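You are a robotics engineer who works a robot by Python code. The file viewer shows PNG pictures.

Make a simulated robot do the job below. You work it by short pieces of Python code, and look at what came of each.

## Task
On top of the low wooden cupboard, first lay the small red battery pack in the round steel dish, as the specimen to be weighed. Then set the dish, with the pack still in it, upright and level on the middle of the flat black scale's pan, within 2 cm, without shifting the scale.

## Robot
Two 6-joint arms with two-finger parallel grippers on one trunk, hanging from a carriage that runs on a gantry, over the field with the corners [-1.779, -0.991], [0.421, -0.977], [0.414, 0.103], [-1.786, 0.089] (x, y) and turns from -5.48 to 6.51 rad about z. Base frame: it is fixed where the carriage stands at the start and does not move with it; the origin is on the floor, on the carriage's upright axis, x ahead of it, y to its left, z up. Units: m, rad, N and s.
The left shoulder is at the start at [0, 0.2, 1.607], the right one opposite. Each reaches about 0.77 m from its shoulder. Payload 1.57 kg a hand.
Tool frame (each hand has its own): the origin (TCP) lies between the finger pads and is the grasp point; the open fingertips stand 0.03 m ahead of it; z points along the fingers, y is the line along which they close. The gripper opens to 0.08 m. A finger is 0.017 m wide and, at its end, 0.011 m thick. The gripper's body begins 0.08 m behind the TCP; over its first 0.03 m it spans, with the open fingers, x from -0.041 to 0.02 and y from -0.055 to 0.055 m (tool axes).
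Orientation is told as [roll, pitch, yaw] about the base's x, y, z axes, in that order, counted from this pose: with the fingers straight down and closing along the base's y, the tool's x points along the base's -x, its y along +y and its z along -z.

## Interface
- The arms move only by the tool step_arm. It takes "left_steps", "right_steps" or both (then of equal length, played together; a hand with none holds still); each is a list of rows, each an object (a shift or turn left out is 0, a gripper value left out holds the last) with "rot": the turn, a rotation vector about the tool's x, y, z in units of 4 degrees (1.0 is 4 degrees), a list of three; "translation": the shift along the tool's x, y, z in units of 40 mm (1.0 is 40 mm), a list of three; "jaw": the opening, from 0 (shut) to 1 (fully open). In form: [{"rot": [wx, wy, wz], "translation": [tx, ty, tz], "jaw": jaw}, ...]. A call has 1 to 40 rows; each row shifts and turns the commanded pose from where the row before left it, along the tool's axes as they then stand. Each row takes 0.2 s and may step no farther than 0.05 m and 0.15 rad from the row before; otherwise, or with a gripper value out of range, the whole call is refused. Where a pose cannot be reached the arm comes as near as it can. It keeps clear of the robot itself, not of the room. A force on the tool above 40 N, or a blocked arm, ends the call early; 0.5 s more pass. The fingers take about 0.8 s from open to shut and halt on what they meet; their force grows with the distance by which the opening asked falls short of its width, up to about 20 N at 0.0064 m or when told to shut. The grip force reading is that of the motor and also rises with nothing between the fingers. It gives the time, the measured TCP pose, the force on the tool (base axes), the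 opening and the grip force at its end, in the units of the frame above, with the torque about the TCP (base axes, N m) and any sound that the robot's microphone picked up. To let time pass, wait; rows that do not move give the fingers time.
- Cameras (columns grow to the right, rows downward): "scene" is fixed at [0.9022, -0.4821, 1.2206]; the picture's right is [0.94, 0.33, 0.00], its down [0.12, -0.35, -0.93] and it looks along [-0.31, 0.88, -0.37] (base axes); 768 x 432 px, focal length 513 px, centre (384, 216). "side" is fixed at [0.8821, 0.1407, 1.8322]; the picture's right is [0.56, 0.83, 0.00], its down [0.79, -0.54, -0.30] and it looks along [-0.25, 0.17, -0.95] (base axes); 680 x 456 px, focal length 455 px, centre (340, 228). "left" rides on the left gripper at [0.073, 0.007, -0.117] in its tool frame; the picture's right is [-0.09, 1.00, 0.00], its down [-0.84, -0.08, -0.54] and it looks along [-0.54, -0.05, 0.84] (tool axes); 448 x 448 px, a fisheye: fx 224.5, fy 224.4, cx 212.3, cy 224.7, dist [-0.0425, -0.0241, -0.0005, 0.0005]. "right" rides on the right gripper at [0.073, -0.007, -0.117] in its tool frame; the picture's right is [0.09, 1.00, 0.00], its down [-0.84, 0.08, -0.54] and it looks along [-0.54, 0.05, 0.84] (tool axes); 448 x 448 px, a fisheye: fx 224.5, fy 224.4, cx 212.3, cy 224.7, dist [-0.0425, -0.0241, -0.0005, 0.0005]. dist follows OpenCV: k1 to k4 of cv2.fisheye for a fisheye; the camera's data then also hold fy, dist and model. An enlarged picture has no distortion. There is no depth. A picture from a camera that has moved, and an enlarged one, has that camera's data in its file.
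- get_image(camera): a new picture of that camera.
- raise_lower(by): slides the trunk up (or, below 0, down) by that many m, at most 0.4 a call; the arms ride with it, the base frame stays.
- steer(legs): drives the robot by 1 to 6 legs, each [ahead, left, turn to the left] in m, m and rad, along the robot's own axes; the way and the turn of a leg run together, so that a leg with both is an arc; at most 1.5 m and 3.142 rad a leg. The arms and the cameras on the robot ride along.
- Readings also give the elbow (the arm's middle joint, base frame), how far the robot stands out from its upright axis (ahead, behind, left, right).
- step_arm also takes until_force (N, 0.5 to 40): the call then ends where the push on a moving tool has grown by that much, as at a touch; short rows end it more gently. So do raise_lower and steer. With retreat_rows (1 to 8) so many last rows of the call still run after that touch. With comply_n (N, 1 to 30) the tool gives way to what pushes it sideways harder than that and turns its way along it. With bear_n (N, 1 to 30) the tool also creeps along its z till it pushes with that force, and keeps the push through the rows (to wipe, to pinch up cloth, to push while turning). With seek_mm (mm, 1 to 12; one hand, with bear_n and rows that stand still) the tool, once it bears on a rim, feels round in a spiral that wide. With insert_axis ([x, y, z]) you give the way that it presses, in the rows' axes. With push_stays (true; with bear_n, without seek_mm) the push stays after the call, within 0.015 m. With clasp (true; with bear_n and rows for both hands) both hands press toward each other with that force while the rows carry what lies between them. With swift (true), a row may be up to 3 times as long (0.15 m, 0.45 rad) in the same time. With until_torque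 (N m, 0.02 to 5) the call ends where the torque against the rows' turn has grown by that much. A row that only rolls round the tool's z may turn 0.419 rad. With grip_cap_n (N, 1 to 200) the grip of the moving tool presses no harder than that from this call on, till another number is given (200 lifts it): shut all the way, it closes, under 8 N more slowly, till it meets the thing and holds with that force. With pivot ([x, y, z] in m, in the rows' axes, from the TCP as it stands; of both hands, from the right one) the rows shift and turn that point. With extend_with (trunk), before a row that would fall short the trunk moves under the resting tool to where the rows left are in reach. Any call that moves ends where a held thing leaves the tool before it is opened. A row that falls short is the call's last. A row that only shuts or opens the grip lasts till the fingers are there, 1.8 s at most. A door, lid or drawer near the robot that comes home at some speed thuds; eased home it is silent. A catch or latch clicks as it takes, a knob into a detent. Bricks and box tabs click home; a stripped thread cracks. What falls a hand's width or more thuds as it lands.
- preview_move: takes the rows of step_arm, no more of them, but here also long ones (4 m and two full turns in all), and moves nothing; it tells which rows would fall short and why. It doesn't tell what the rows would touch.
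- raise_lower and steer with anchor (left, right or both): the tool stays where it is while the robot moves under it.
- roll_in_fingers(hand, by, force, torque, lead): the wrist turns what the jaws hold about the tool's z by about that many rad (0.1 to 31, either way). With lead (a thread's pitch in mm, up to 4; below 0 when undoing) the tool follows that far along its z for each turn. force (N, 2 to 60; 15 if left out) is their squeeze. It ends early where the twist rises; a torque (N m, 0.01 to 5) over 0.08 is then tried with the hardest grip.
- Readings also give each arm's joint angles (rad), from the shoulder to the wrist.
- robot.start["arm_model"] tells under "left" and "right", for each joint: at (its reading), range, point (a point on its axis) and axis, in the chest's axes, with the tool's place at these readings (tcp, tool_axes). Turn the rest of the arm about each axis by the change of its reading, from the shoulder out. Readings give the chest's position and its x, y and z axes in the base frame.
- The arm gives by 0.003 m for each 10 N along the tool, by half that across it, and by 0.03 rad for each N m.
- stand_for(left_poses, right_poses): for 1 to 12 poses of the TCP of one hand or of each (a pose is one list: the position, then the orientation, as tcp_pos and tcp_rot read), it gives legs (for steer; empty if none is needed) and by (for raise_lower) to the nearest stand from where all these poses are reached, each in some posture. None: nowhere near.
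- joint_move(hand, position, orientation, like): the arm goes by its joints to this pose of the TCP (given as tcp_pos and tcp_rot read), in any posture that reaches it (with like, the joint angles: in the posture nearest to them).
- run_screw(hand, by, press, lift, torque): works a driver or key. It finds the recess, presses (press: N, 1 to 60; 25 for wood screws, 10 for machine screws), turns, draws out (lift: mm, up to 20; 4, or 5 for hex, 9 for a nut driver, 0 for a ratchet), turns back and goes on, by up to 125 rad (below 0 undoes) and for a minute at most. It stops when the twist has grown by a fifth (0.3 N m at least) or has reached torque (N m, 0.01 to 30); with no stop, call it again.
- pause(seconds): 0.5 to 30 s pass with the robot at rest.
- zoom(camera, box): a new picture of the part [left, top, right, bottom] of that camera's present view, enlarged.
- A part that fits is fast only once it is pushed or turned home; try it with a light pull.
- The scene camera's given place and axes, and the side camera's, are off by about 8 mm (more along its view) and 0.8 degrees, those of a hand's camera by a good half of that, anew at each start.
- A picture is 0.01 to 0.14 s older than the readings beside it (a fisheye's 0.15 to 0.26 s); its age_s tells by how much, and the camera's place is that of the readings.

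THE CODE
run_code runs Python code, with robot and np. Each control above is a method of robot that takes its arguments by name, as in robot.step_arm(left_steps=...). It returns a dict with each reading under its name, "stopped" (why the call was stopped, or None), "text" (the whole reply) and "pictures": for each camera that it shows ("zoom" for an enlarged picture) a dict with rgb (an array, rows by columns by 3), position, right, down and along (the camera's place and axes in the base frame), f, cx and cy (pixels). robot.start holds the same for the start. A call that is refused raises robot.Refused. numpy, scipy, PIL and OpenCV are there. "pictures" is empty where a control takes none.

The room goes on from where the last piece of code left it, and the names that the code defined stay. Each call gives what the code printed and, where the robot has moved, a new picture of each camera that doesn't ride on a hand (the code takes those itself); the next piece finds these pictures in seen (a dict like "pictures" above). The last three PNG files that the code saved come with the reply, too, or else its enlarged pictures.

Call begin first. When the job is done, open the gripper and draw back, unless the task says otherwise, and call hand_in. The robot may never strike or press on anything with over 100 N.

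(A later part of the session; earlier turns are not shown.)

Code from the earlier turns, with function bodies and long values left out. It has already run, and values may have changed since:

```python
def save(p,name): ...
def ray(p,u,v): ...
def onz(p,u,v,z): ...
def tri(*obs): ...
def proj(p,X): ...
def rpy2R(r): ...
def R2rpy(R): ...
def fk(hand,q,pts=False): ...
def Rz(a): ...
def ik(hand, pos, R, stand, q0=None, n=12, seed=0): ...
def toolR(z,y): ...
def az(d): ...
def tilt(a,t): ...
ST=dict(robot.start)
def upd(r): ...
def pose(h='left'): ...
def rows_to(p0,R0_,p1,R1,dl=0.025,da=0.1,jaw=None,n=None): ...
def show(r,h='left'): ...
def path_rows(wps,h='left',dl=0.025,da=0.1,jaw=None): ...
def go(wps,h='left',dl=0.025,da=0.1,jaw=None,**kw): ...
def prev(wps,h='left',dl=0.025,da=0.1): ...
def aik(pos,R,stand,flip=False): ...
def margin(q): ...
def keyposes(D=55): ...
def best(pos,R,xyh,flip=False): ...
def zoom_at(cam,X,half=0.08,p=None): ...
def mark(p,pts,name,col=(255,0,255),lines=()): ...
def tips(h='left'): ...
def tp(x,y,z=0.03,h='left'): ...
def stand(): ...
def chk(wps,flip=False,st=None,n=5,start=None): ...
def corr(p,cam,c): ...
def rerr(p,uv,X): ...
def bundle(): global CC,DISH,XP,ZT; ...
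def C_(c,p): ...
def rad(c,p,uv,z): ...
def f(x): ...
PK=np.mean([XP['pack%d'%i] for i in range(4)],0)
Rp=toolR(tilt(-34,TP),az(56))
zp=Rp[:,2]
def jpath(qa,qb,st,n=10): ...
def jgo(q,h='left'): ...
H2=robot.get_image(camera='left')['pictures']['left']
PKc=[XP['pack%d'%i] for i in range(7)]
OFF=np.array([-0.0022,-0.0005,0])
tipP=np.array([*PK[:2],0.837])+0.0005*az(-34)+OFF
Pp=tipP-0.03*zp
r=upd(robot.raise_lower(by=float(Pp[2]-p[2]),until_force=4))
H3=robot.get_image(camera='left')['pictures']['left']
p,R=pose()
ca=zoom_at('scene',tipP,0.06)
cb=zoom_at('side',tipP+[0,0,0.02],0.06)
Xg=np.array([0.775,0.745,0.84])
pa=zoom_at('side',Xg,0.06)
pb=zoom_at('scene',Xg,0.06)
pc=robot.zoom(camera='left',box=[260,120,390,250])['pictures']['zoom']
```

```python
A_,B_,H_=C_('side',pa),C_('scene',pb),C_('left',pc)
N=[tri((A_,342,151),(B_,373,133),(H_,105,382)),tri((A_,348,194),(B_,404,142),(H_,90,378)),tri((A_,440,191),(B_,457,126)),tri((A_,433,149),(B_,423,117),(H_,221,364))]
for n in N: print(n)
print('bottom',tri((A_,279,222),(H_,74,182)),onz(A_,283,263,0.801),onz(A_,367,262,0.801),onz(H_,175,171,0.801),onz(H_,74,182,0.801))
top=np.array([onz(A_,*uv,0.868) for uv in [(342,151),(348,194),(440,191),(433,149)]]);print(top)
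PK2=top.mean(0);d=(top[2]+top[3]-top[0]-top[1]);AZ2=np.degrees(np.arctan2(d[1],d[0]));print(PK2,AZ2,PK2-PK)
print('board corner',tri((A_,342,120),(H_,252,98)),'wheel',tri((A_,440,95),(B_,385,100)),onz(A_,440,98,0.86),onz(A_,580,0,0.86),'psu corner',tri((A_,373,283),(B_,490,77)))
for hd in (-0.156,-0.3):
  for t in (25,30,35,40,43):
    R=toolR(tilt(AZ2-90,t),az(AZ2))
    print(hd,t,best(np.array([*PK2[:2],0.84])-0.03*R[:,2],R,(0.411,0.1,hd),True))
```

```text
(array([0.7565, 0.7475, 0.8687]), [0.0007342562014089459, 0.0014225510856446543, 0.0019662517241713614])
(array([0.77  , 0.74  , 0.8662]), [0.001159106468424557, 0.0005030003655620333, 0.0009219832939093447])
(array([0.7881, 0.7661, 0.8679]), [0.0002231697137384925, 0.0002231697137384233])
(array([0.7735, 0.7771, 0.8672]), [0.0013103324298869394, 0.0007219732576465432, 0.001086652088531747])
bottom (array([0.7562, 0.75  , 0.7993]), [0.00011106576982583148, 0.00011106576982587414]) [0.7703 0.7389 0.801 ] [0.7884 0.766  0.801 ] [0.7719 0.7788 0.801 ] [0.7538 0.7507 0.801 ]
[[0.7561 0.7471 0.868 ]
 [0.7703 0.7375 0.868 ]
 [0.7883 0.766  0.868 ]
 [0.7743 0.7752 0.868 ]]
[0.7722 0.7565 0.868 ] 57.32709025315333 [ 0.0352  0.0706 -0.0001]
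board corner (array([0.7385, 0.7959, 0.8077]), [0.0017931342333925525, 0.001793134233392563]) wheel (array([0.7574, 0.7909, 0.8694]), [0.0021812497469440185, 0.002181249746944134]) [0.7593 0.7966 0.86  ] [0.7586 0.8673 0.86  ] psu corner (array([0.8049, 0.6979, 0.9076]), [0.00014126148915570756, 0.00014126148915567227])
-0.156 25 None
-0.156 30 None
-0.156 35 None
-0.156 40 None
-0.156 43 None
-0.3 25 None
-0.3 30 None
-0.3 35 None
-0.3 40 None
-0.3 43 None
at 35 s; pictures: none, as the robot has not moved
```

```python
xyh=stand()[:3]
for t in (35,40,45):
    R=toolR(tilt(AZ2,t),az(AZ2+90))
    print('thin',t,best(np.array([*PK2[:2],0.842])-0.03*R[:,2],R,xyh))
    for D in (0,15):
        R=toolR(tilt(AZ2+D,t),az(AZ2+D+90))
        print('   down',D,best(np.array([0.705,0.62,0.842])-0.03*R[:,2],R,xyh))
for D in (0,15):
    R=toolR(tilt(AZ2+D-90,45),az(AZ2+D));print('regr',D,best(np.array([0.705,0.62,0.837])-0.03*R[:,2],R,xyh,True))
for a in (-10,0,5):
    R=toolR(tilt(a,45),az(a-90));print('lay',a,best(np.array([0.946,0.46,0.812])-0.03*R[:,2],R,xyh,True))
r=upd(robot.raise_lower(by=0.08));show(r)
r=upd(robot.raise_lower(by=0.30));show(r)
```

```text
thin 35 (1.33, 1.38, 1.37, 0.28, array([ 1.08,  0.64,  0.  ,  0.65, -0.07, -0.68,  0.11]))
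   down 0 (1.4, 1.51, 1.49, 0.52, array([ 0.98,  0.2 ,  0.  ,  0.84, -0.24, -0.44,  0.36]))
   down 15 (1.42, 1.5, 1.49, 0.41, array([ 0.86,  0.27,  0.  ,  0.73, -0.62, -0.55,  1.03]))
thin 40 (1.31, 1.39, 1.37, 0.35, array([ 1.08,  0.56,  0.  ,  0.74, -0.09, -0.61,  0.13]))
   down 0 (1.37, 1.51, 1.48, 0.59, array([ 0.97,  0.13,  0.  ,  0.91, -0.33, -0.37,  0.45]))
   down 15 (1.4, 1.5, 1.48, 0.42, array([ 0.82,  0.21,  0.  ,  0.8 , -0.78, -0.54,  1.18]))
thin 45 (1.29, 1.39, 1.37, 0.46, array([ 1.08,  0.5 ,  0.  ,  0.78, -0.12, -0.5 ,  0.16]))
   down 0 (1.34, 1.5, 1.47, 0.65, array([ 0.96,  0.08,  0.  ,  0.95, -0.5 , -0.29,  0.63]))
   down 15 (1.37, 1.49, 1.47, 0.43, array([ 0.79,  0.16,  0.  ,  0.84, -0.96, -0.53,  1.37]))
regr 0 (1.22, 1.33, 1.31, 0.36, array([ 1.46,  0.67,  0.  ,  0.71, -2.4 ,  1.65,  1.22]))
regr 15 (1.18, 1.38, 1.31, 0.39, array([ 1.48,  0.44,  0.  ,  1.14, -2.36,  1.62,  1.53]))
lay -10 (1.0, 1.37, 1.35, 0.45, array([ 0.7 ,  0.5 ,  0.  ,  0.75, -2.39,  0.75, -1.15]))
lay 0 (1.0, 1.39, 1.37, 0.38, array([ 0.63,  0.45,  0.  ,  0.73, -2.48,  0.55, -0.93]))
lay 5 (1.29, 1.39, 1.38, 0.31, array([ 0.59,  0.45,  0.  ,  0.68, -2.55,  0.44, -0.79]))
t 36.8 stop None pos [0.7174, 0.696, 0.9384] rot [0.001, -0.753, -0.593] F [0.5, 0.5, 0.1] T [-0.02, 0.01, 0.02] w 0.0621 g 0.2 q [1.422, 1.047, 0.0, 0.511, -2.414, 1.758, 1.347] chest [0.4057, 0.096, 1.262]
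t 41.2 stop None pos [0.7189, 0.6967, 1.239] rot [0.0, -0.751, -0.595] F [-0.3, 0.0, 0.4] T [0.02, -0.02, 0.02] w 0.0621 g 0.0 q [1.422, 1.045, 0.0, 0.52, -2.412, 1.765, 1.351] chest [0.4076, 0.0954, 1.5608]
at 41 s; pictures: scene, side
```

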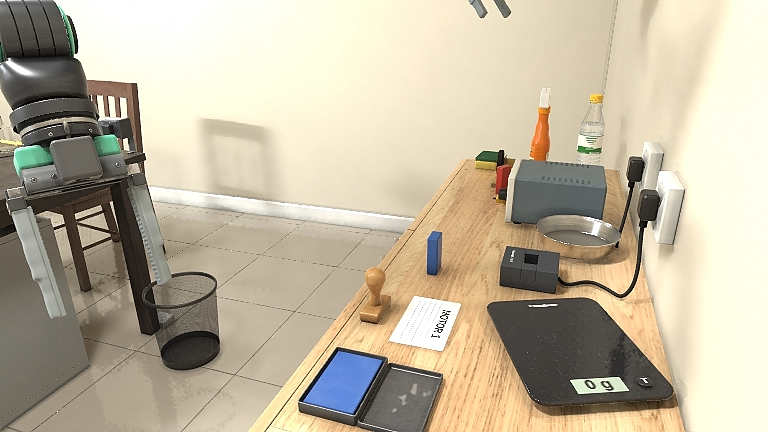

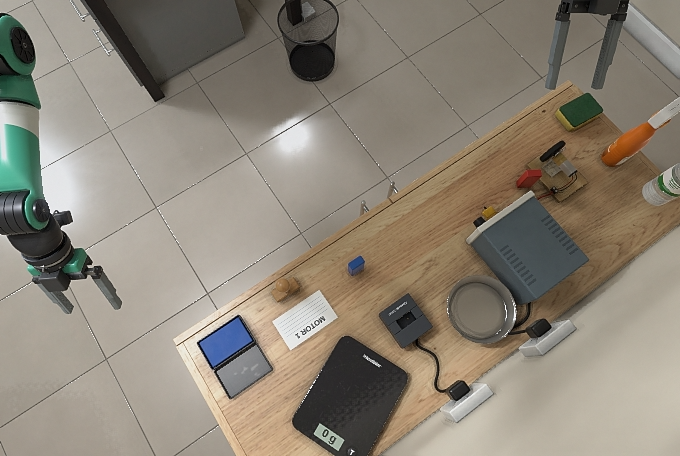

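```python
Rt1=toolR(tilt(AZ2,42),az(AZ2+90));z1_=Rt1[:,2]
tip1=np.array([*PK2[:2],0.842])+0.003*az(AZ2)
P1=tip1-0.03*z1_;st=stand();CZ1=1.37
Ppre=P1-0.065*z1_+[0,0,st[3]-CZ1]
qpre=aik(Ppre,Rt1,st);print(qpre)
jpath(ST['left_joint angles'],qpre,st)
```

```text
[ 1.0722  0.3077  0.      1.3548 -0.0703 -0.9325  0.1046]
0.0 [0.7197 0.6962 1.2387] [ 0.5648 -0.3843 -0.7303]
0.1 [0.7861 0.7231 1.2572] [ 0.7981 -0.1996 -0.5685]
0.2 [0.8308 0.7513 1.2919] [ 0.9411 -0.0014 -0.338 ]
0.3 [0.8489 0.7807 1.3294] [ 0.9728  0.2093 -0.0992]
0.4 [0.8422 0.8099 1.3558] [0.901  0.4251 0.0862]
0.5 [0.8178 0.8351 1.3605] [0.7585 0.6291 0.1702]
0.6 [0.7862 0.8509 1.3385] [0.5917 0.7956 0.1301]
0.7 [0.7578 0.8505 1.2917] [ 0.4471  0.8941 -0.0258]
0.8 [0.7399 0.8279 1.2283] [ 0.3578  0.8965 -0.2612]
0.9 [0.7349 0.7794 1.161 ] [ 0.334   0.7859 -0.5204]
1.0 [0.7396 0.7055 1.1034] [ 0.3612  0.5632 -0.7431]
at 41 s; pictures: none, as the robot has not moved
```

```python
Ppre=P1+[0,0,st[3]-CZ1]
qpre=aik(Ppre,Rt1,st);print(qpre)
r=upd(robot.joint_move(hand='left',position=Ppre.tolist(),orientation=R2rpy(Rt1).tolist(),like=qpre.tolist()));show(r)
r=upd(robot.step_arm(left_steps=[{'jaw':0.6}]));show(r)
p,R=pose()
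r=upd(robot.raise_lower(by=float(P1[2]+0.06-p[2])));show(r)
def box(c,a,w=0.034,t=0.0175,z0=0.801,z1=0.869):
    return [np.array([*c[:2],z])+az(a)*i*w/2+az(a+90)*j*t/2 for z in (z0,z1) for i in(-1,1) for j in(-1,1)]
def look(X,extra=(),half=0.07):
    global Hh,ca,cb
    Hh=robot.get_image(camera='left')['pictures']['left'];mark(C_('left',Hh),tips()+list(extra),'z1.png')
    ca=zoom_at('scene',X,half);cb=zoom_at('side',X,half)
    mark(C_('scene',ca),tips()+list(extra),'z2.png');mark(C_('side',cb),tips()+list(extra),'z3.png')
look(tip1+[0,0,0.03],box(PK2,AZ2))
```

```text
[ 1.0812  0.556   0.      0.7262 -0.0961 -0.5527  0.1378]
t 45.0 stop None pos [0.763, 0.7431, 1.0546] rot [-0.003, -0.73, 1.0] F [0.2, 0.0, 0.2] T [0.02, -0.03, 0.04] w 0.0621 g 0.0 q [1.079, 0.565, 0.0, 0.702, -0.096, -0.541, 0.138] chest [0.4066, 0.0952, 1.5632]
t 45.7 stop None pos [0.763, 0.7431, 1.0546] rot [-0.003, -0.73, 1.0] F [0.4, 0.5, 0.8] T [-0.02, 0.02, -0.04] w 0.0481 g 0.0 q [1.079, 0.567, 0.0, 0.7, -0.094, -0.541, 0.138] chest [0.4066, 0.0951, 1.5632]
t 47.9 stop None pos [0.7633, 0.7418, 0.9254] rot [-0.003, -0.73, 1.0] F [-0.3, -1.3, -0.1] T [0.0, -0.01, 0.02] w 0.0481 g 0.1 q [1.079, 0.565, 0.0, 0.702, -0.096, -0.541, 0.138] chest [0.407, 0.0962, 1.4322]
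at 48 s; pictures: scene, side, z1.png, z2.png, z3.png
```

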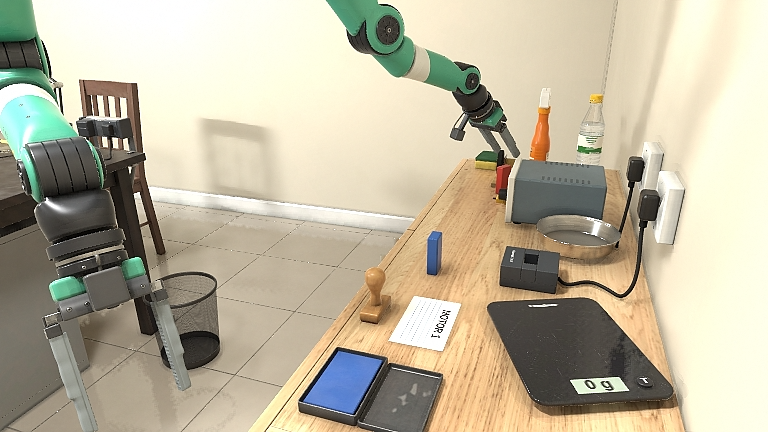

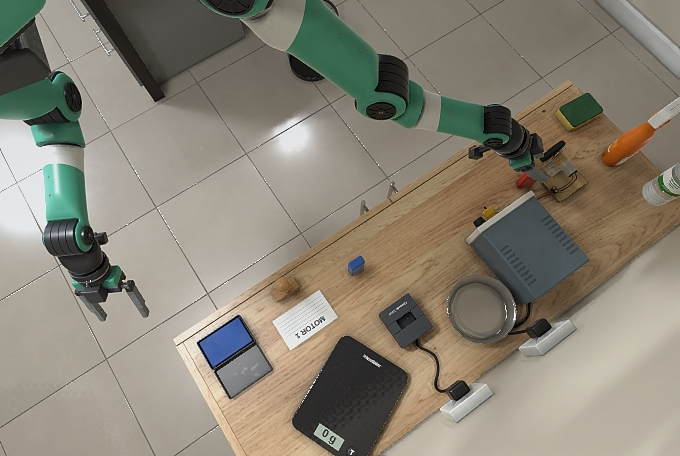

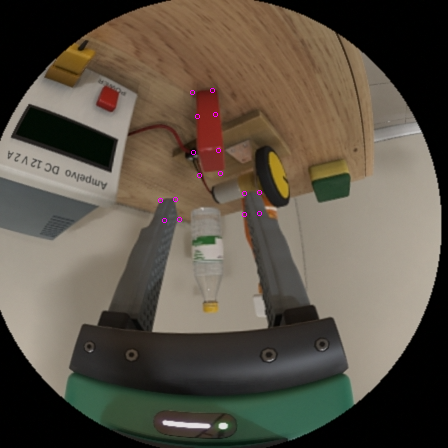

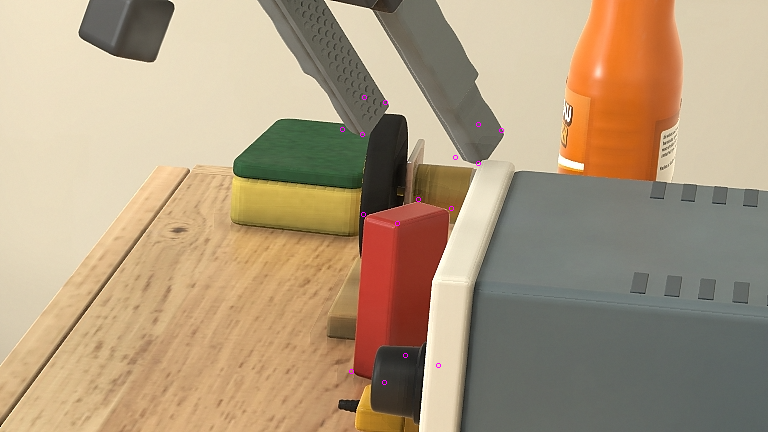

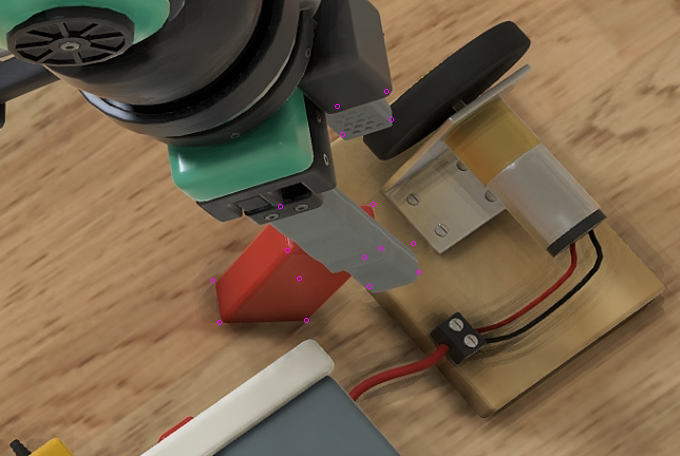

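```python
p,R=pose()
P1=np.array([*PK2[:2],0.843])-0.03*z1_+[-0.0015,0,0]
go([([P1[0],P1[1],p[2]-0.005],Rt1)],jaw=0.54,dl=0.002)
p,R=pose()
r=upd(robot.raise_lower(by=float(P1[2]-p[2]),until_force=3));show(r);print(P1)
look(tip1+[0,0,0.01],box(PK2,AZ2),0.06)
```

```text
t 49.3 stop None pos [0.7601, 0.7394, 0.9219] rot [0.006, -0.735, 1.001] F [0.3, -0.2, -0.2] T [0.0, -0.01, 0.0] w 0.0432 g 0.2 q [1.077, 0.559, 0.0, 0.691, -0.12, -0.52, 0.164] chest [0.407, 0.0961, 1.4322]
   err mm [ 0.1966 -0.1795  1.5   ] deg [0.2324 0.1542 0.2563]
t 53.4 stop None pos [0.7603, 0.7398, 0.8639] rot [0.006, -0.735, 1.001] F [0.2, 0.2, -0.4] T [0.0, -0.01, -0.01] w 0.0432 g 0.1 q [1.079, 0.56, 0.0, 0.686, -0.117, -0.517, 0.161] chest [0.4066, 0.0959, 1.3779]
[0.7599 0.7396 0.8653]
at 53 s; pictures: scene, side, z1.png, z2.png, z3.png
```

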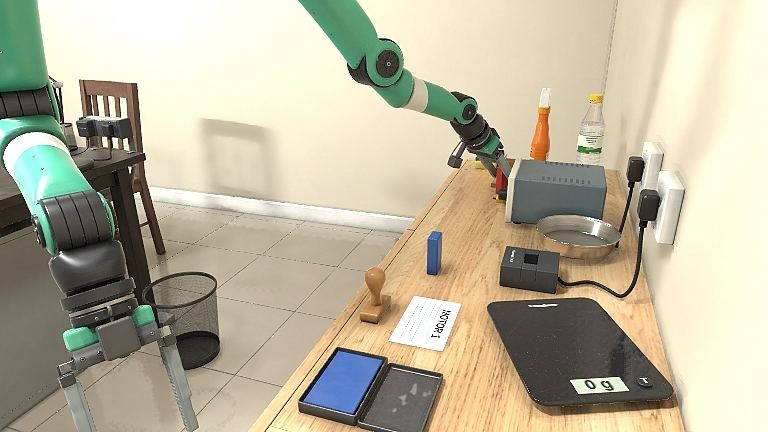

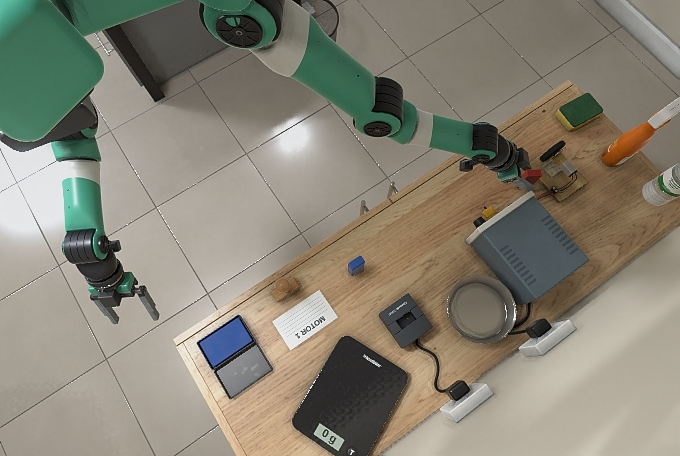

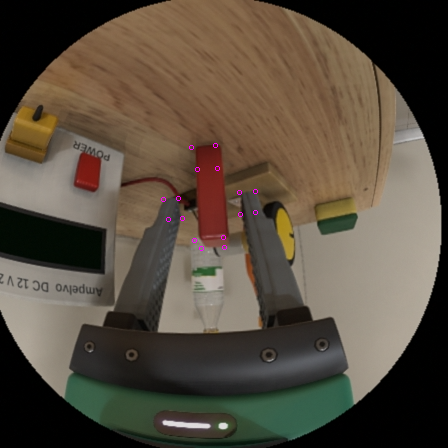

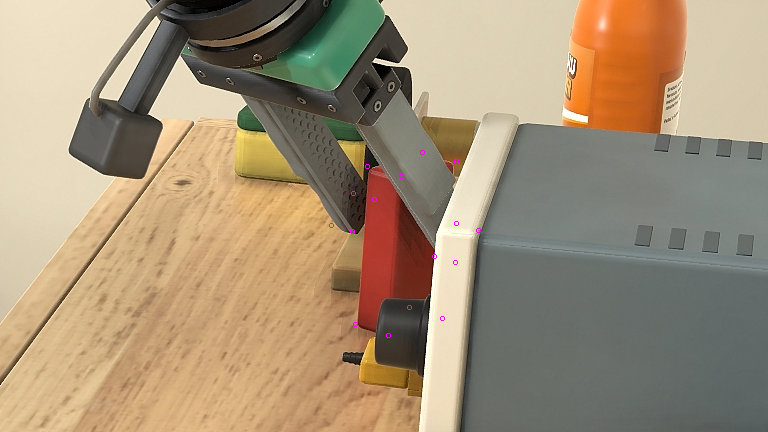

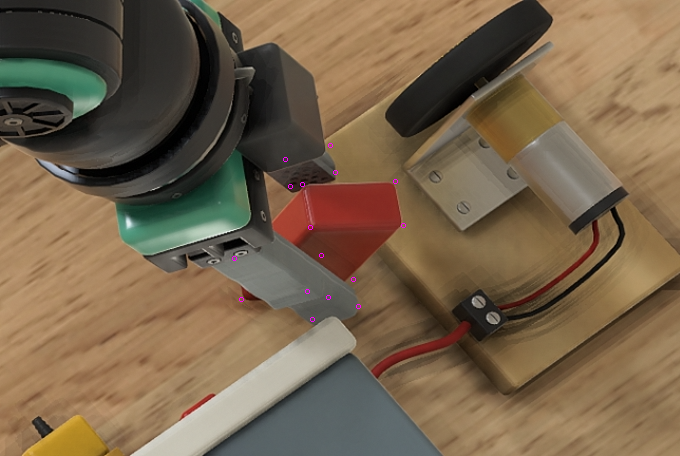

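```python
r=upd(robot.step_arm(left_steps=[{'jaw':0.4},{'jaw':0.3},{'jaw':0.22},{'jaw':0.1},{'jaw':0.0},{},{}],grip_cap_n=15));show(r)
G1=pose()
if 0.012<r['left_width']<0.022:
    r=upd(robot.raise_lower(by=0.03));show(r)
look(tip1+[0,0,0.03],(),0.06)
```

```text
t 55.4 stop None pos [0.7603, 0.7399, 0.8641] rot [0.006, -0.735, 1.001] F [-0.4, -0.4, -0.4] T [-0.03, -0.02, 0.02] w 0.0186 g 12.7 q [1.079, 0.56, 0.0, 0.684, -0.117, -0.517, 0.161] chest [0.4066, 0.0958, 1.3779]
t 56.4 stop None pos [0.7596, 0.7399, 0.8928] rot [0.006, -0.735, 1.001] F [-0.5, 0.0, -1.4] T [-0.02, 0.03, 0.0] w 0.0186 g 13.3 q [1.079, 0.55, 0.0, 0.716, -0.113, -0.538, 0.155] chest [0.4073, 0.0953, 1.4041]
at 56 s; pictures: scene, side, z1.png, z2.png, z3.png
```

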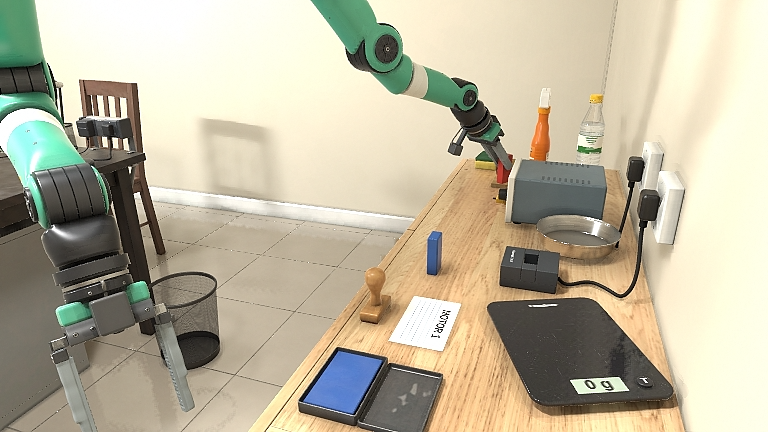

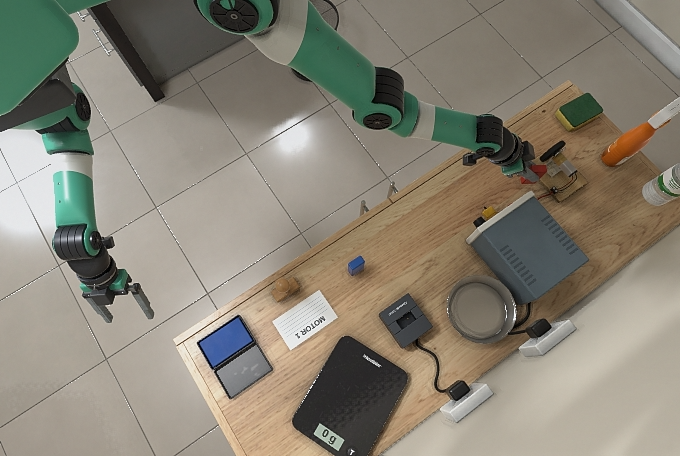

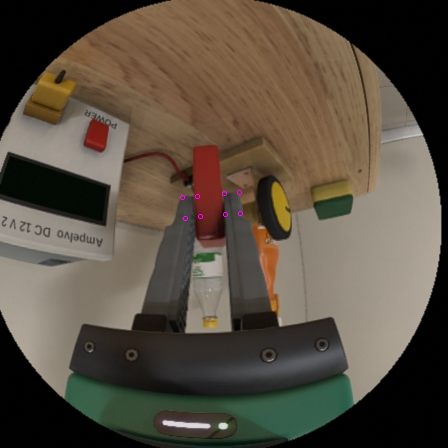

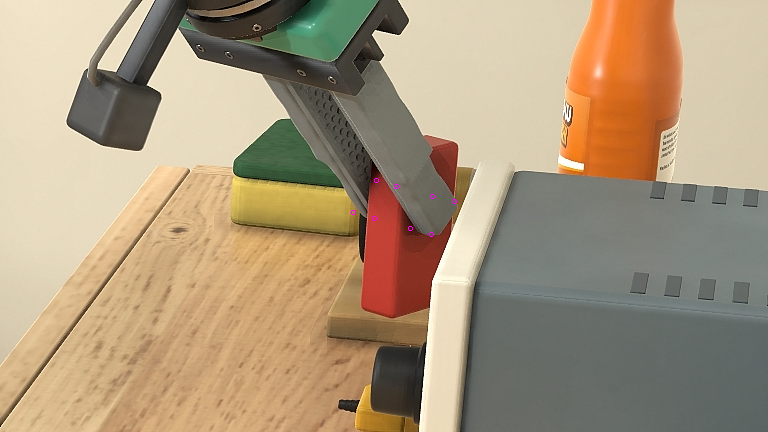

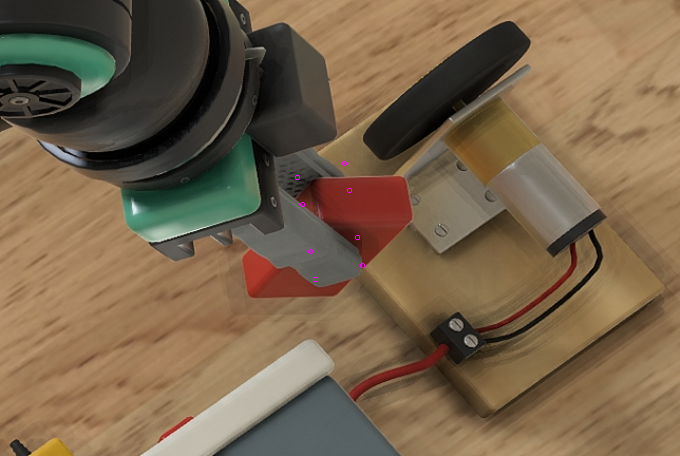

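```python
r=upd(robot.raise_lower(by=0.055));show(r)
D=12;PK3=np.array([0.705,0.62]);AZ3=AZ2+D
Rd=Rz(np.radians(D))@G1[1]
rel=G1[0]-np.array([*PK2[:2],0])
Pd=np.array([*PK3,0])+Rz(np.radians(D))@rel
p,R=pose()
wp=[([Pd[0],Pd[1],p[2]-0.025],Rd),(Pd+[0,0,0.008],Rd)]
chk(wp);prev(wp)
```

```text
t 57.8 stop None pos [0.7607, 0.74, 0.9476] rot [0.006, -0.735, 1.001] F [0.4, 0.0, -0.5] T [-0.04, 0.03, 0.0] w 0.0186 g 13.5 q [1.077, 0.553, 0.0, 0.703, -0.115, -0.529, 0.159] chest [0.4065, 0.0962, 1.4592]
0.2 [ 1.04  0.4   0.    0.94 -0.19 -0.63  0.27] 0.33
0.4 [ 1.    0.29  0.    1.11 -0.26 -0.69  0.38] 0.27
0.6 [ 0.95  0.19  0.    1.23 -0.34 -0.74  0.5 ] 0.22
0.8 [ 0.9   0.1   0.    1.33 -0.41 -0.79  0.63] 0.17
1.0 [ 0.83  0.02  0.    1.41 -0.49 -0.83  0.76] 0.13
0.2 [ 0.83  0.03  0.    1.35 -0.51 -0.79  0.79] 0.17
0.4 [ 0.83  0.04  0.    1.29 -0.54 -0.75  0.83] 0.21
0.6 [ 0.83  0.06  0.    1.22 -0.57 -0.7   0.87] 0.26
0.8 [ 0.83  0.07  0.    1.15 -0.6  -0.66  0.91] 0.3
1.0 [ 0.83  0.09  0.    1.08 -0.64 -0.62  0.96] 0.34
10 every row is in reach
at 58 s; pictures: scene, side
```

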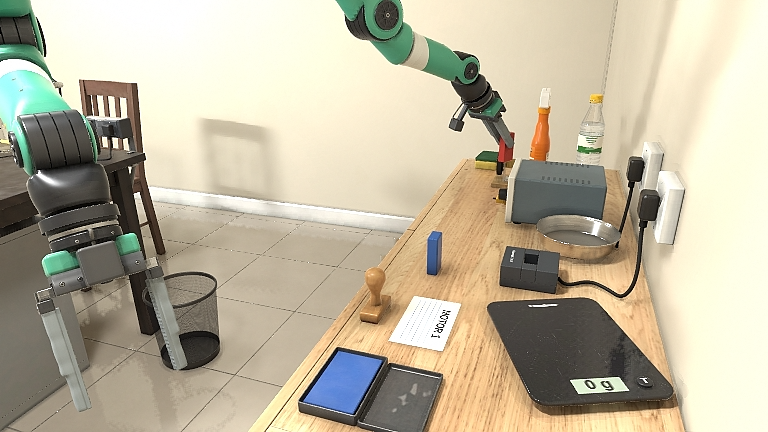

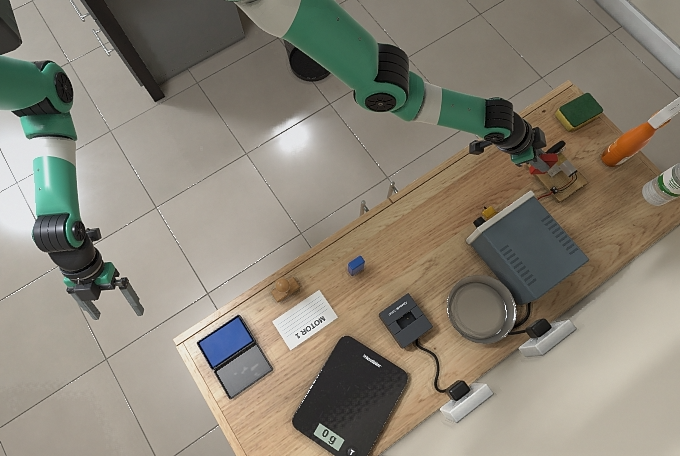

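```python
go(wp,dl=0.012,da=0.05)
go([(Pd+[0,0,-0.003],Rd)],dl=0.001,until_force=2.0)
look([*PK3,0.85],box(PK3,AZ3),0.06)
```

```text
t 61.9 stop None pos [0.6965, 0.6017, 0.8718] rot [0.003, -0.731, 1.208] F [-0.6, -0.3, -1.0] T [-0.05, 0.02, -0.02] w 0.0186 g 13.2 q [0.84, 0.094, 0.0, 1.084, -0.63, -0.614, 0.946] chest [0.4065, 0.0962, 1.4592]
   err mm [-0.2673  0.3973 -0.3   ] deg [-0.2596 -0.0384 -0.2548]
t 64.6 stop stopped in row 11 (left hand): the force on the tool changed by as much as was asked; the commanded pose now lies on the row's line, as far along as the tool got pos [0.6952, 0.6005, 0.8635] rot [0.011, -0.74, 1.206] F [-0.5, 0.5, -0.3] T [0.0, -0.02, 0.02] w 0.0186 g 13.3 q [0.833, 0.113, 0.0, 1.009, -0.698, -0.572, 1.025] chest [0.4065, 0.0963, 1.4592]
   err mm [-1.5673 -0.8027  2.4   ] deg [ 0.3431  0.0966 -0.0617]
at 65 s; pictures: scene, side, z1.png, z2.png, z3.png
```

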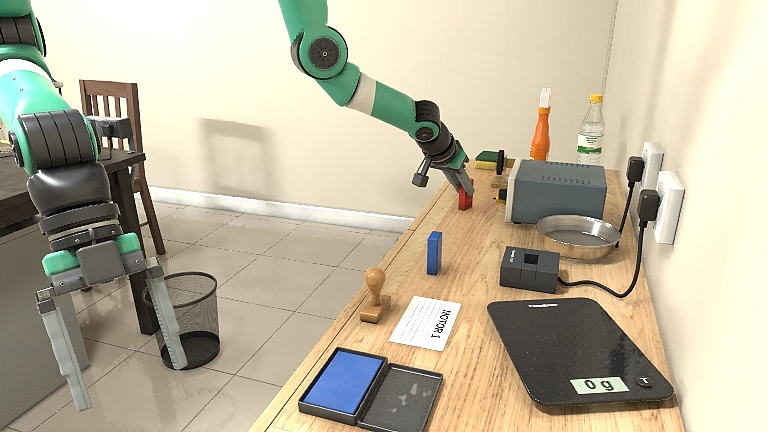

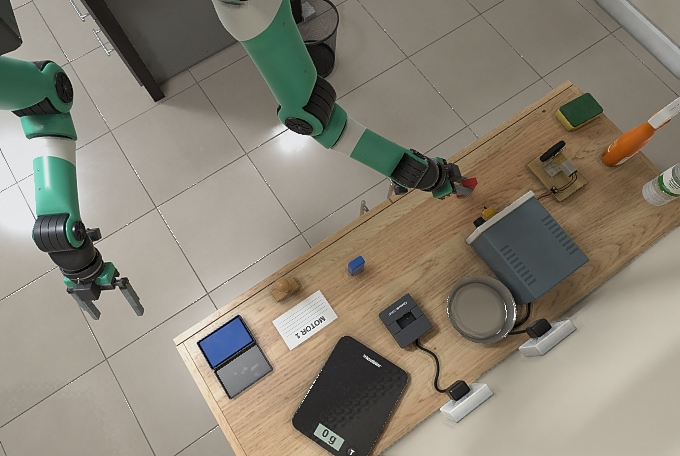

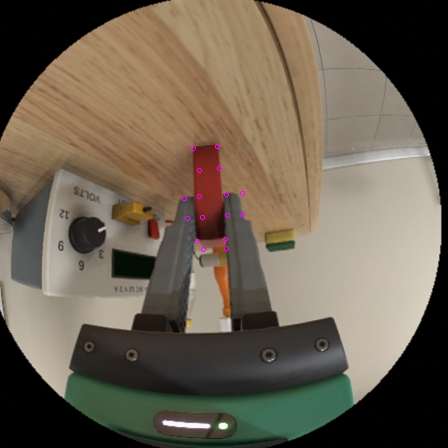

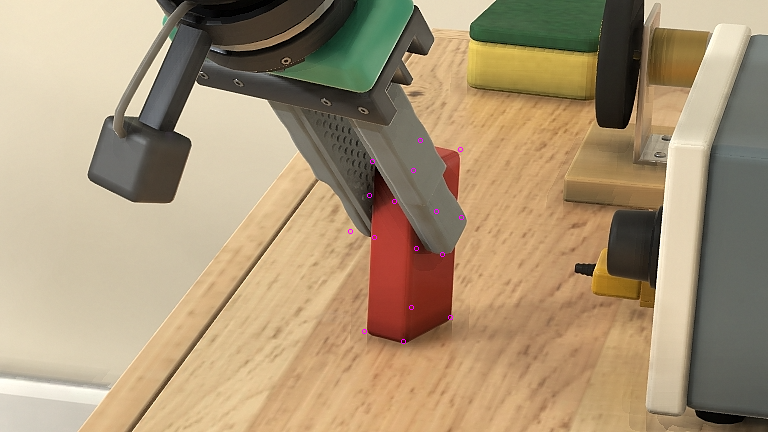

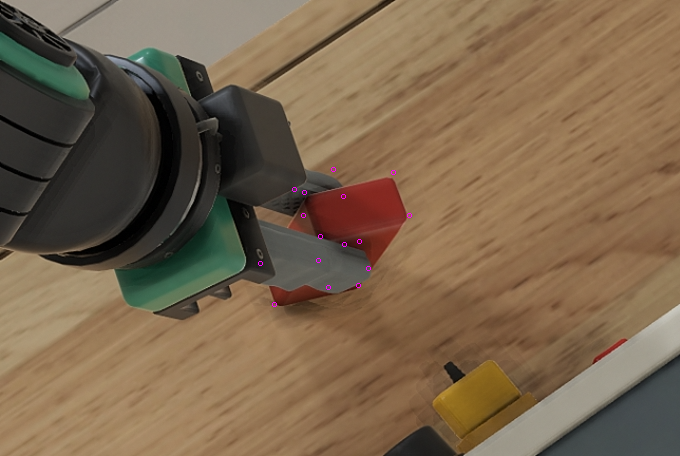

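```python
r=upd(robot.step_arm(left_steps=[{'jaw':0.2},{'jaw':0.28},{'jaw':0.36},{'jaw':0.5},{'jaw':0.65},{'jaw':0.78},{}]));show(r)
r=upd(robot.raise_lower(by=0.16));show(r)
pa=zoom_at('side',[*PK3,0.84],0.06);pb=zoom_at('scene',[*PK3,0.84],0.06)
mark(C_('side',pa),box(PK3,AZ3),'z1.png');mark(C_('scene',pb),box(PK3,AZ3),'z2.png')
```

```text
t 66.5 stop None pos [0.695, 0.6004, 0.8633] rot [0.011, -0.739, 1.206] F [0.5, -0.5, 0.0] T [0.0, -0.01, -0.03] w 0.0629 g 0.0 q [0.833, 0.113, 0.0, 1.007, -0.698, -0.572, 1.025] chest [0.4065, 0.0962, 1.4592]
t 69.0 stop None pos [0.6945, 0.5999, 1.0219] rot [0.011, -0.739, 1.206] F [-0.4, -0.4, -0.5] T [0.01, 0.0, -0.03] w 0.0629 g 0.2 q [0.833, 0.113, 0.0, 1.007, -0.698, -0.572, 1.023] chest [0.4068, 0.0952, 1.6189]
at 69 s; pictures: scene, side, z1.png, z2.png
```

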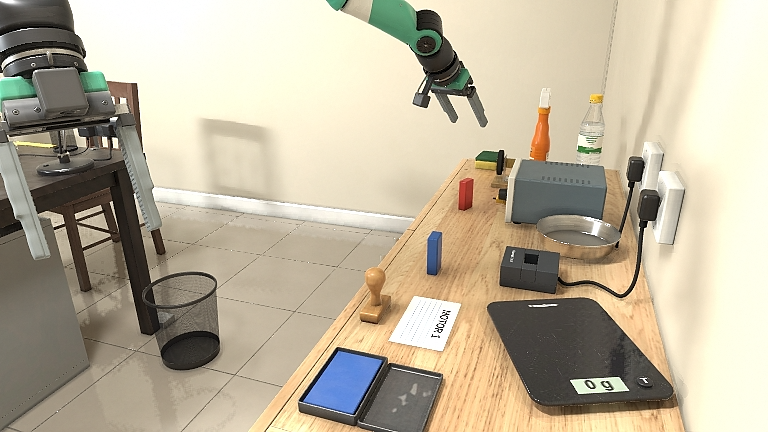

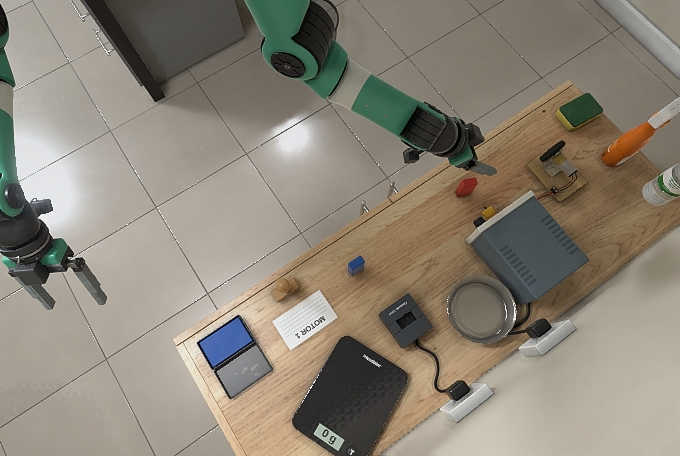

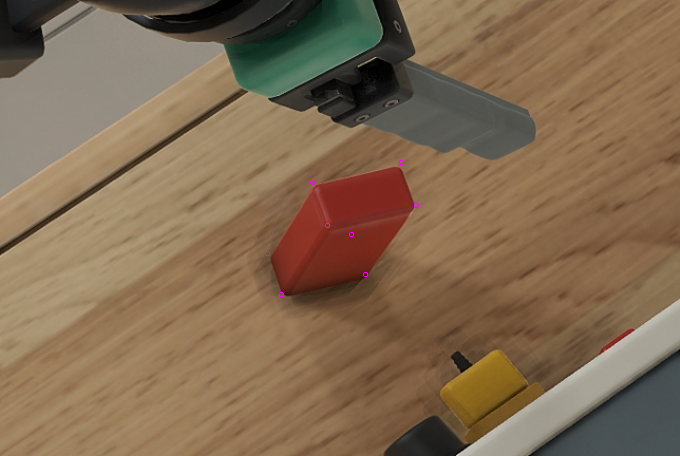

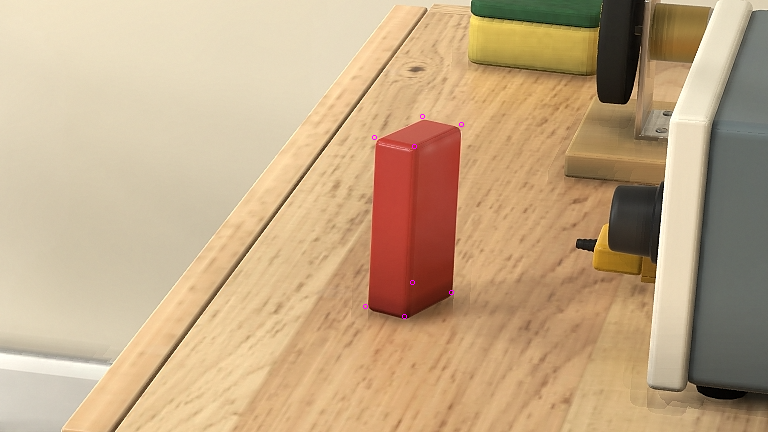

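```python
top=np.array([onz(C_('side',pa),*uv,0.868) for uv in [(313,184),(327,229),(415,208),(402,165)]])
PK3=top.mean(0);d=(top[2]+top[3]-top[0]-top[1]);AZ3=np.degrees(np.arctan2(d[1],d[0]));print(PK3,AZ3)
TP=44
Rp=toolR(tilt(AZ3-90,TP),az(AZ3));zp=Rp[:,2]
tipP=np.array([*PK3[:2],0.837])+0.0005*az(AZ3-90)+OFF
Pp=tipP-0.03*zp
print(best(Pp,Rp,stand()[:3],True))
st=stand();CZP=1.33
Ppre=Pp+[0,0,st[3]-CZP];qpre=aik(Ppre,Rp,st,True);print(Ppre,qpre)
jpath(ST['left_joint angles'],qpre,st)
```

```text
[0.7055 0.6199 0.868 ] 69.11838653779068
(1.2, 1.38, 1.32, 0.39, array([ 1.47,  0.48,  0.  ,  1.03, -2.38,  1.61,  1.45]))
[0.6843 0.6266 1.1475] [ 1.4745  0.4918  0.      0.9715 -2.3798  1.5709  1.4156]
0.0 [0.6959 0.6002 1.0228] [ 0.2312  0.6321 -0.7396]
0.1 [0.7308 0.6419 1.0669] [ 0.3842  0.7132 -0.5863]
0.2 [0.7614 0.6691 1.1107] [ 0.5289  0.7277 -0.4368]
0.3 [0.7867 0.6825 1.1487] [ 0.6612  0.6805 -0.3159]
0.4 [0.8053 0.6848 1.1764] [ 0.775   0.5836 -0.2426]
0.5 [0.8154 0.6792 1.1917] [ 0.8621  0.4531 -0.2271]
0.6 [0.815  0.6691 1.1946] [ 0.9132  0.3057 -0.2694]
0.7 [0.8021 0.6577 1.1871] [ 0.92    0.1554 -0.3598]
0.8 [0.7757 0.6466 1.1733] [ 0.877   0.0116 -0.4804]
0.9 [0.7358 0.6365 1.1583] [ 0.7842 -0.1222 -0.6083]
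1.0 [0.6843 0.6267 1.1475] [ 0.649  -0.2475 -0.7194]
at 69 s; pictures: none, as the robot has not moved
```

```python
r=upd(robot.joint_move(hand='left',position=Ppre.tolist(),orientation=R2rpy(Rp).tolist(),like=qpre.tolist()));show(r)
p,R=pose()
r=upd(robot.raise_lower(by=float(Pp[2]+0.06-p[2])));show(r);print(Pp)
look(tipP+[0,0,0.03],box(PK3,AZ3),0.07)
```

```text
t 72.0 stop None pos [0.6851, 0.6259, 1.1469] rot [0.002, -0.772, -0.367] F [-0.7, 0.4, 0.4] T [0.01, -0.01, 0.02] w 0.0629 g 0.1 q [1.475, 0.492, 0.0, 0.967, -2.375, 1.569, 1.41] chest [0.4068, 0.0952, 1.6187]
t 75.3 stop None pos [0.6857, 0.6256, 0.919] rot [0.002, -0.77, -0.367] F [1.0, 0.4, 0.3] T [-0.01, -0.02, -0.01] w 0.0629 g 0.1 q [1.475, 0.492, 0.0, 0.955, -2.375, 1.56, 1.401] chest [0.4068, 0.0952, 1.3929]
[0.6843 0.6266 0.8586]
at 75 s; pictures: scene, side, z1.png, z2.png, z3.png
```

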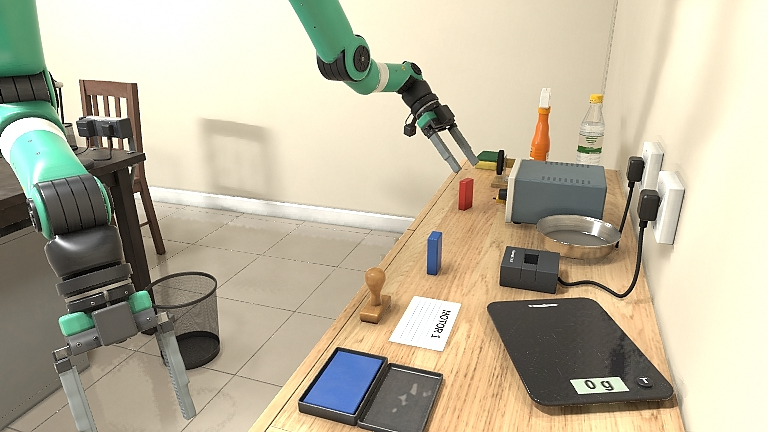

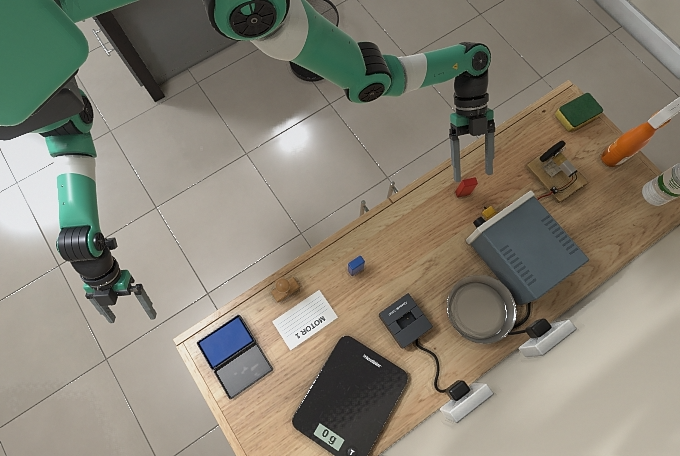

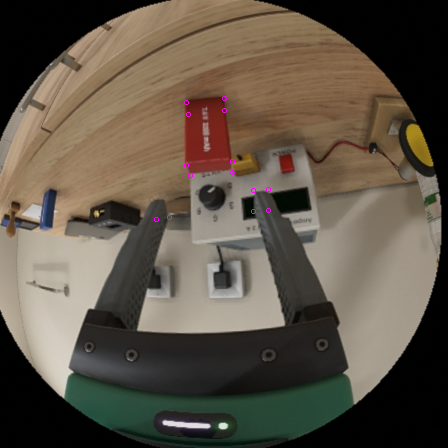

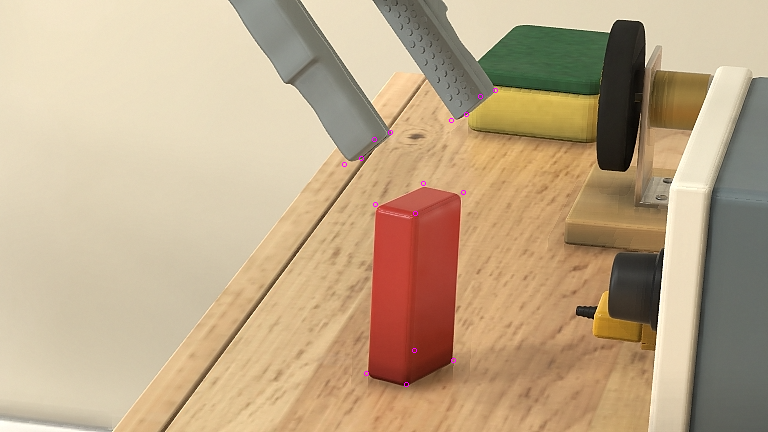

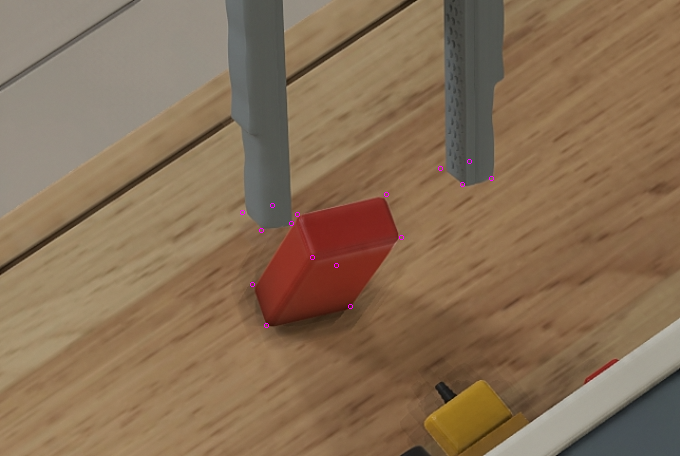

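```python
Pp=np.array([*PK3[:2],0.837])+0.0003*az(AZ3-90)-0.0005*az(AZ3)-0.03*zp
p,R=pose()
go([([Pp[0],Pp[1],p[2]-0.006],Rp)],dl=0.002)
p,R=pose()
r=upd(robot.raise_lower(by=float(Pp[2]-p[2]),until_force=3));show(r);print(Pp)
look(tipP+[0,0,0.01],box(PK3,AZ3),0.06)
```

```text
t 76.6 stop None pos [0.6859, 0.6287, 0.9135] rot [-0.005, -0.766, -0.361] F [-0.5, 0.2, 0.2] T [-0.02, -0.02, 0.02] w 0.0629 g 0.0 q [1.471, 0.511, 0.0, 0.897, -2.381, 1.532, 1.382] chest [0.4068, 0.0951, 1.393]
   err mm [-0.265   1.9561  0.5   ] deg [-0.1533  0.1774 -0.001 ]
t 80.5 stop None pos [0.6851, 0.6286, 0.8584] rot [-0.005, -0.766, -0.361] F [-0.7, 0.3, 0.2] T [0.01, 0.03, 0.0] w 0.0629 g 0.0 q [1.471, 0.513, 0.0, 0.899, -2.381, 1.534, 1.384] chest [0.4059, 0.0955, 1.3384]
[0.6862 0.6267 0.8586]
at 81 s; pictures: scene, side, z1.png, z2.png, z3.png
```

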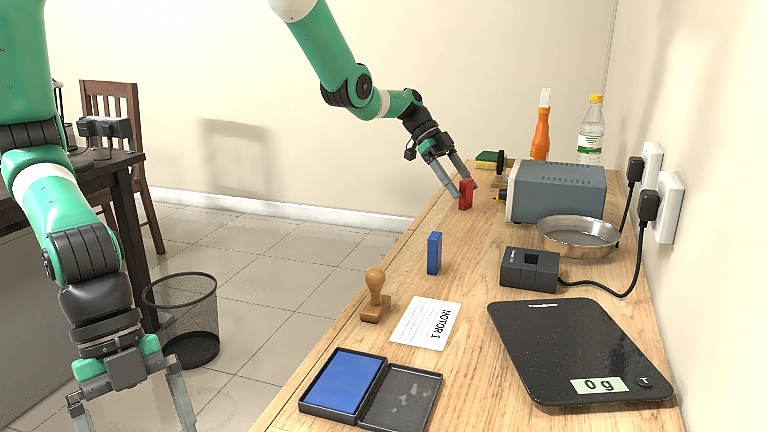

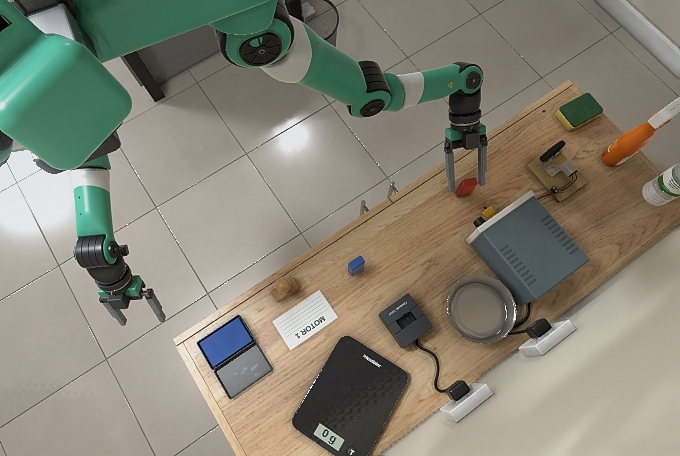

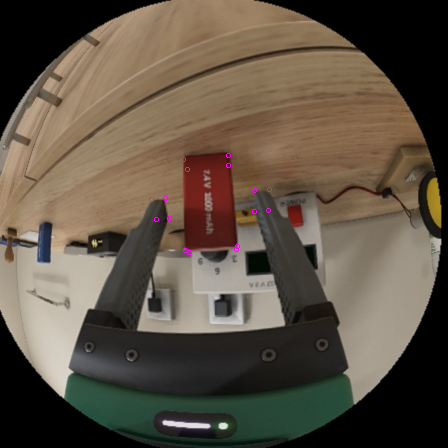

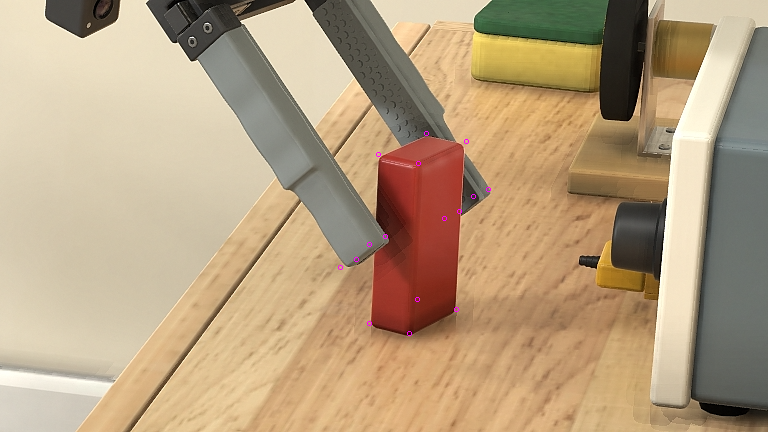

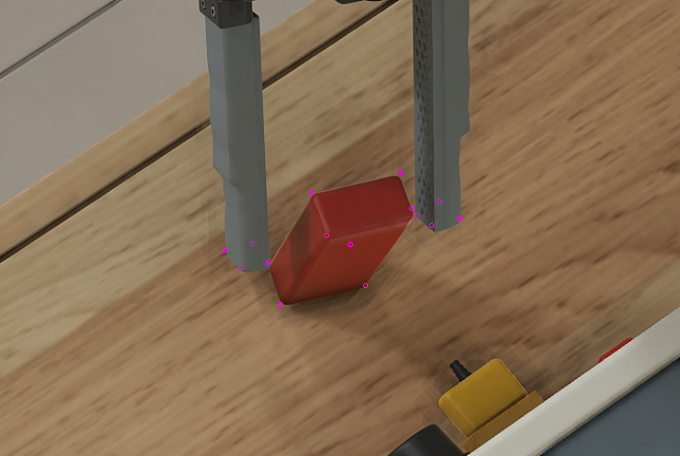

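```python
r=upd(robot.step_arm(left_steps=[{'jaw':0.65},{'jaw':0.55},{'jaw':0.48},{'jaw':0.4},{'jaw':0.25},{'jaw':0.0},{},{}],grip_cap_n=18));show(r)
G2=pose()
if 0.028<r['left_width']<0.04:
    r=upd(robot.raise_lower(by=0.04));show(r)
look(tipP+[0,0,0.04],(),0.06)
```

```text
t 82.7 stop None pos [0.6852, 0.6287, 0.8585] rot [-0.005, -0.767, -0.362] F [0.2, 0.8, 0.3] T [0.01, 0.01, -0.01] w 0.0342 g 17.5 q [1.471, 0.511, 0.0, 0.901, -2.381, 1.534, 1.384] chest [0.4059, 0.0954, 1.3384]
t 83.9 stop None pos [0.685, 0.6277, 0.8987] rot [-0.007, -0.764, -0.363] F [-0.1, -0.3, -0.3] T [0.0, -0.01, 0.02] w 0.0342 g 17.5 q [1.471, 0.506, 0.0, 0.923, -2.382, 1.546, 1.396] chest [0.4072, 0.0953, 1.3753]
at 84 s; pictures: scene, side, z1.png, z2.png, z3.png
```

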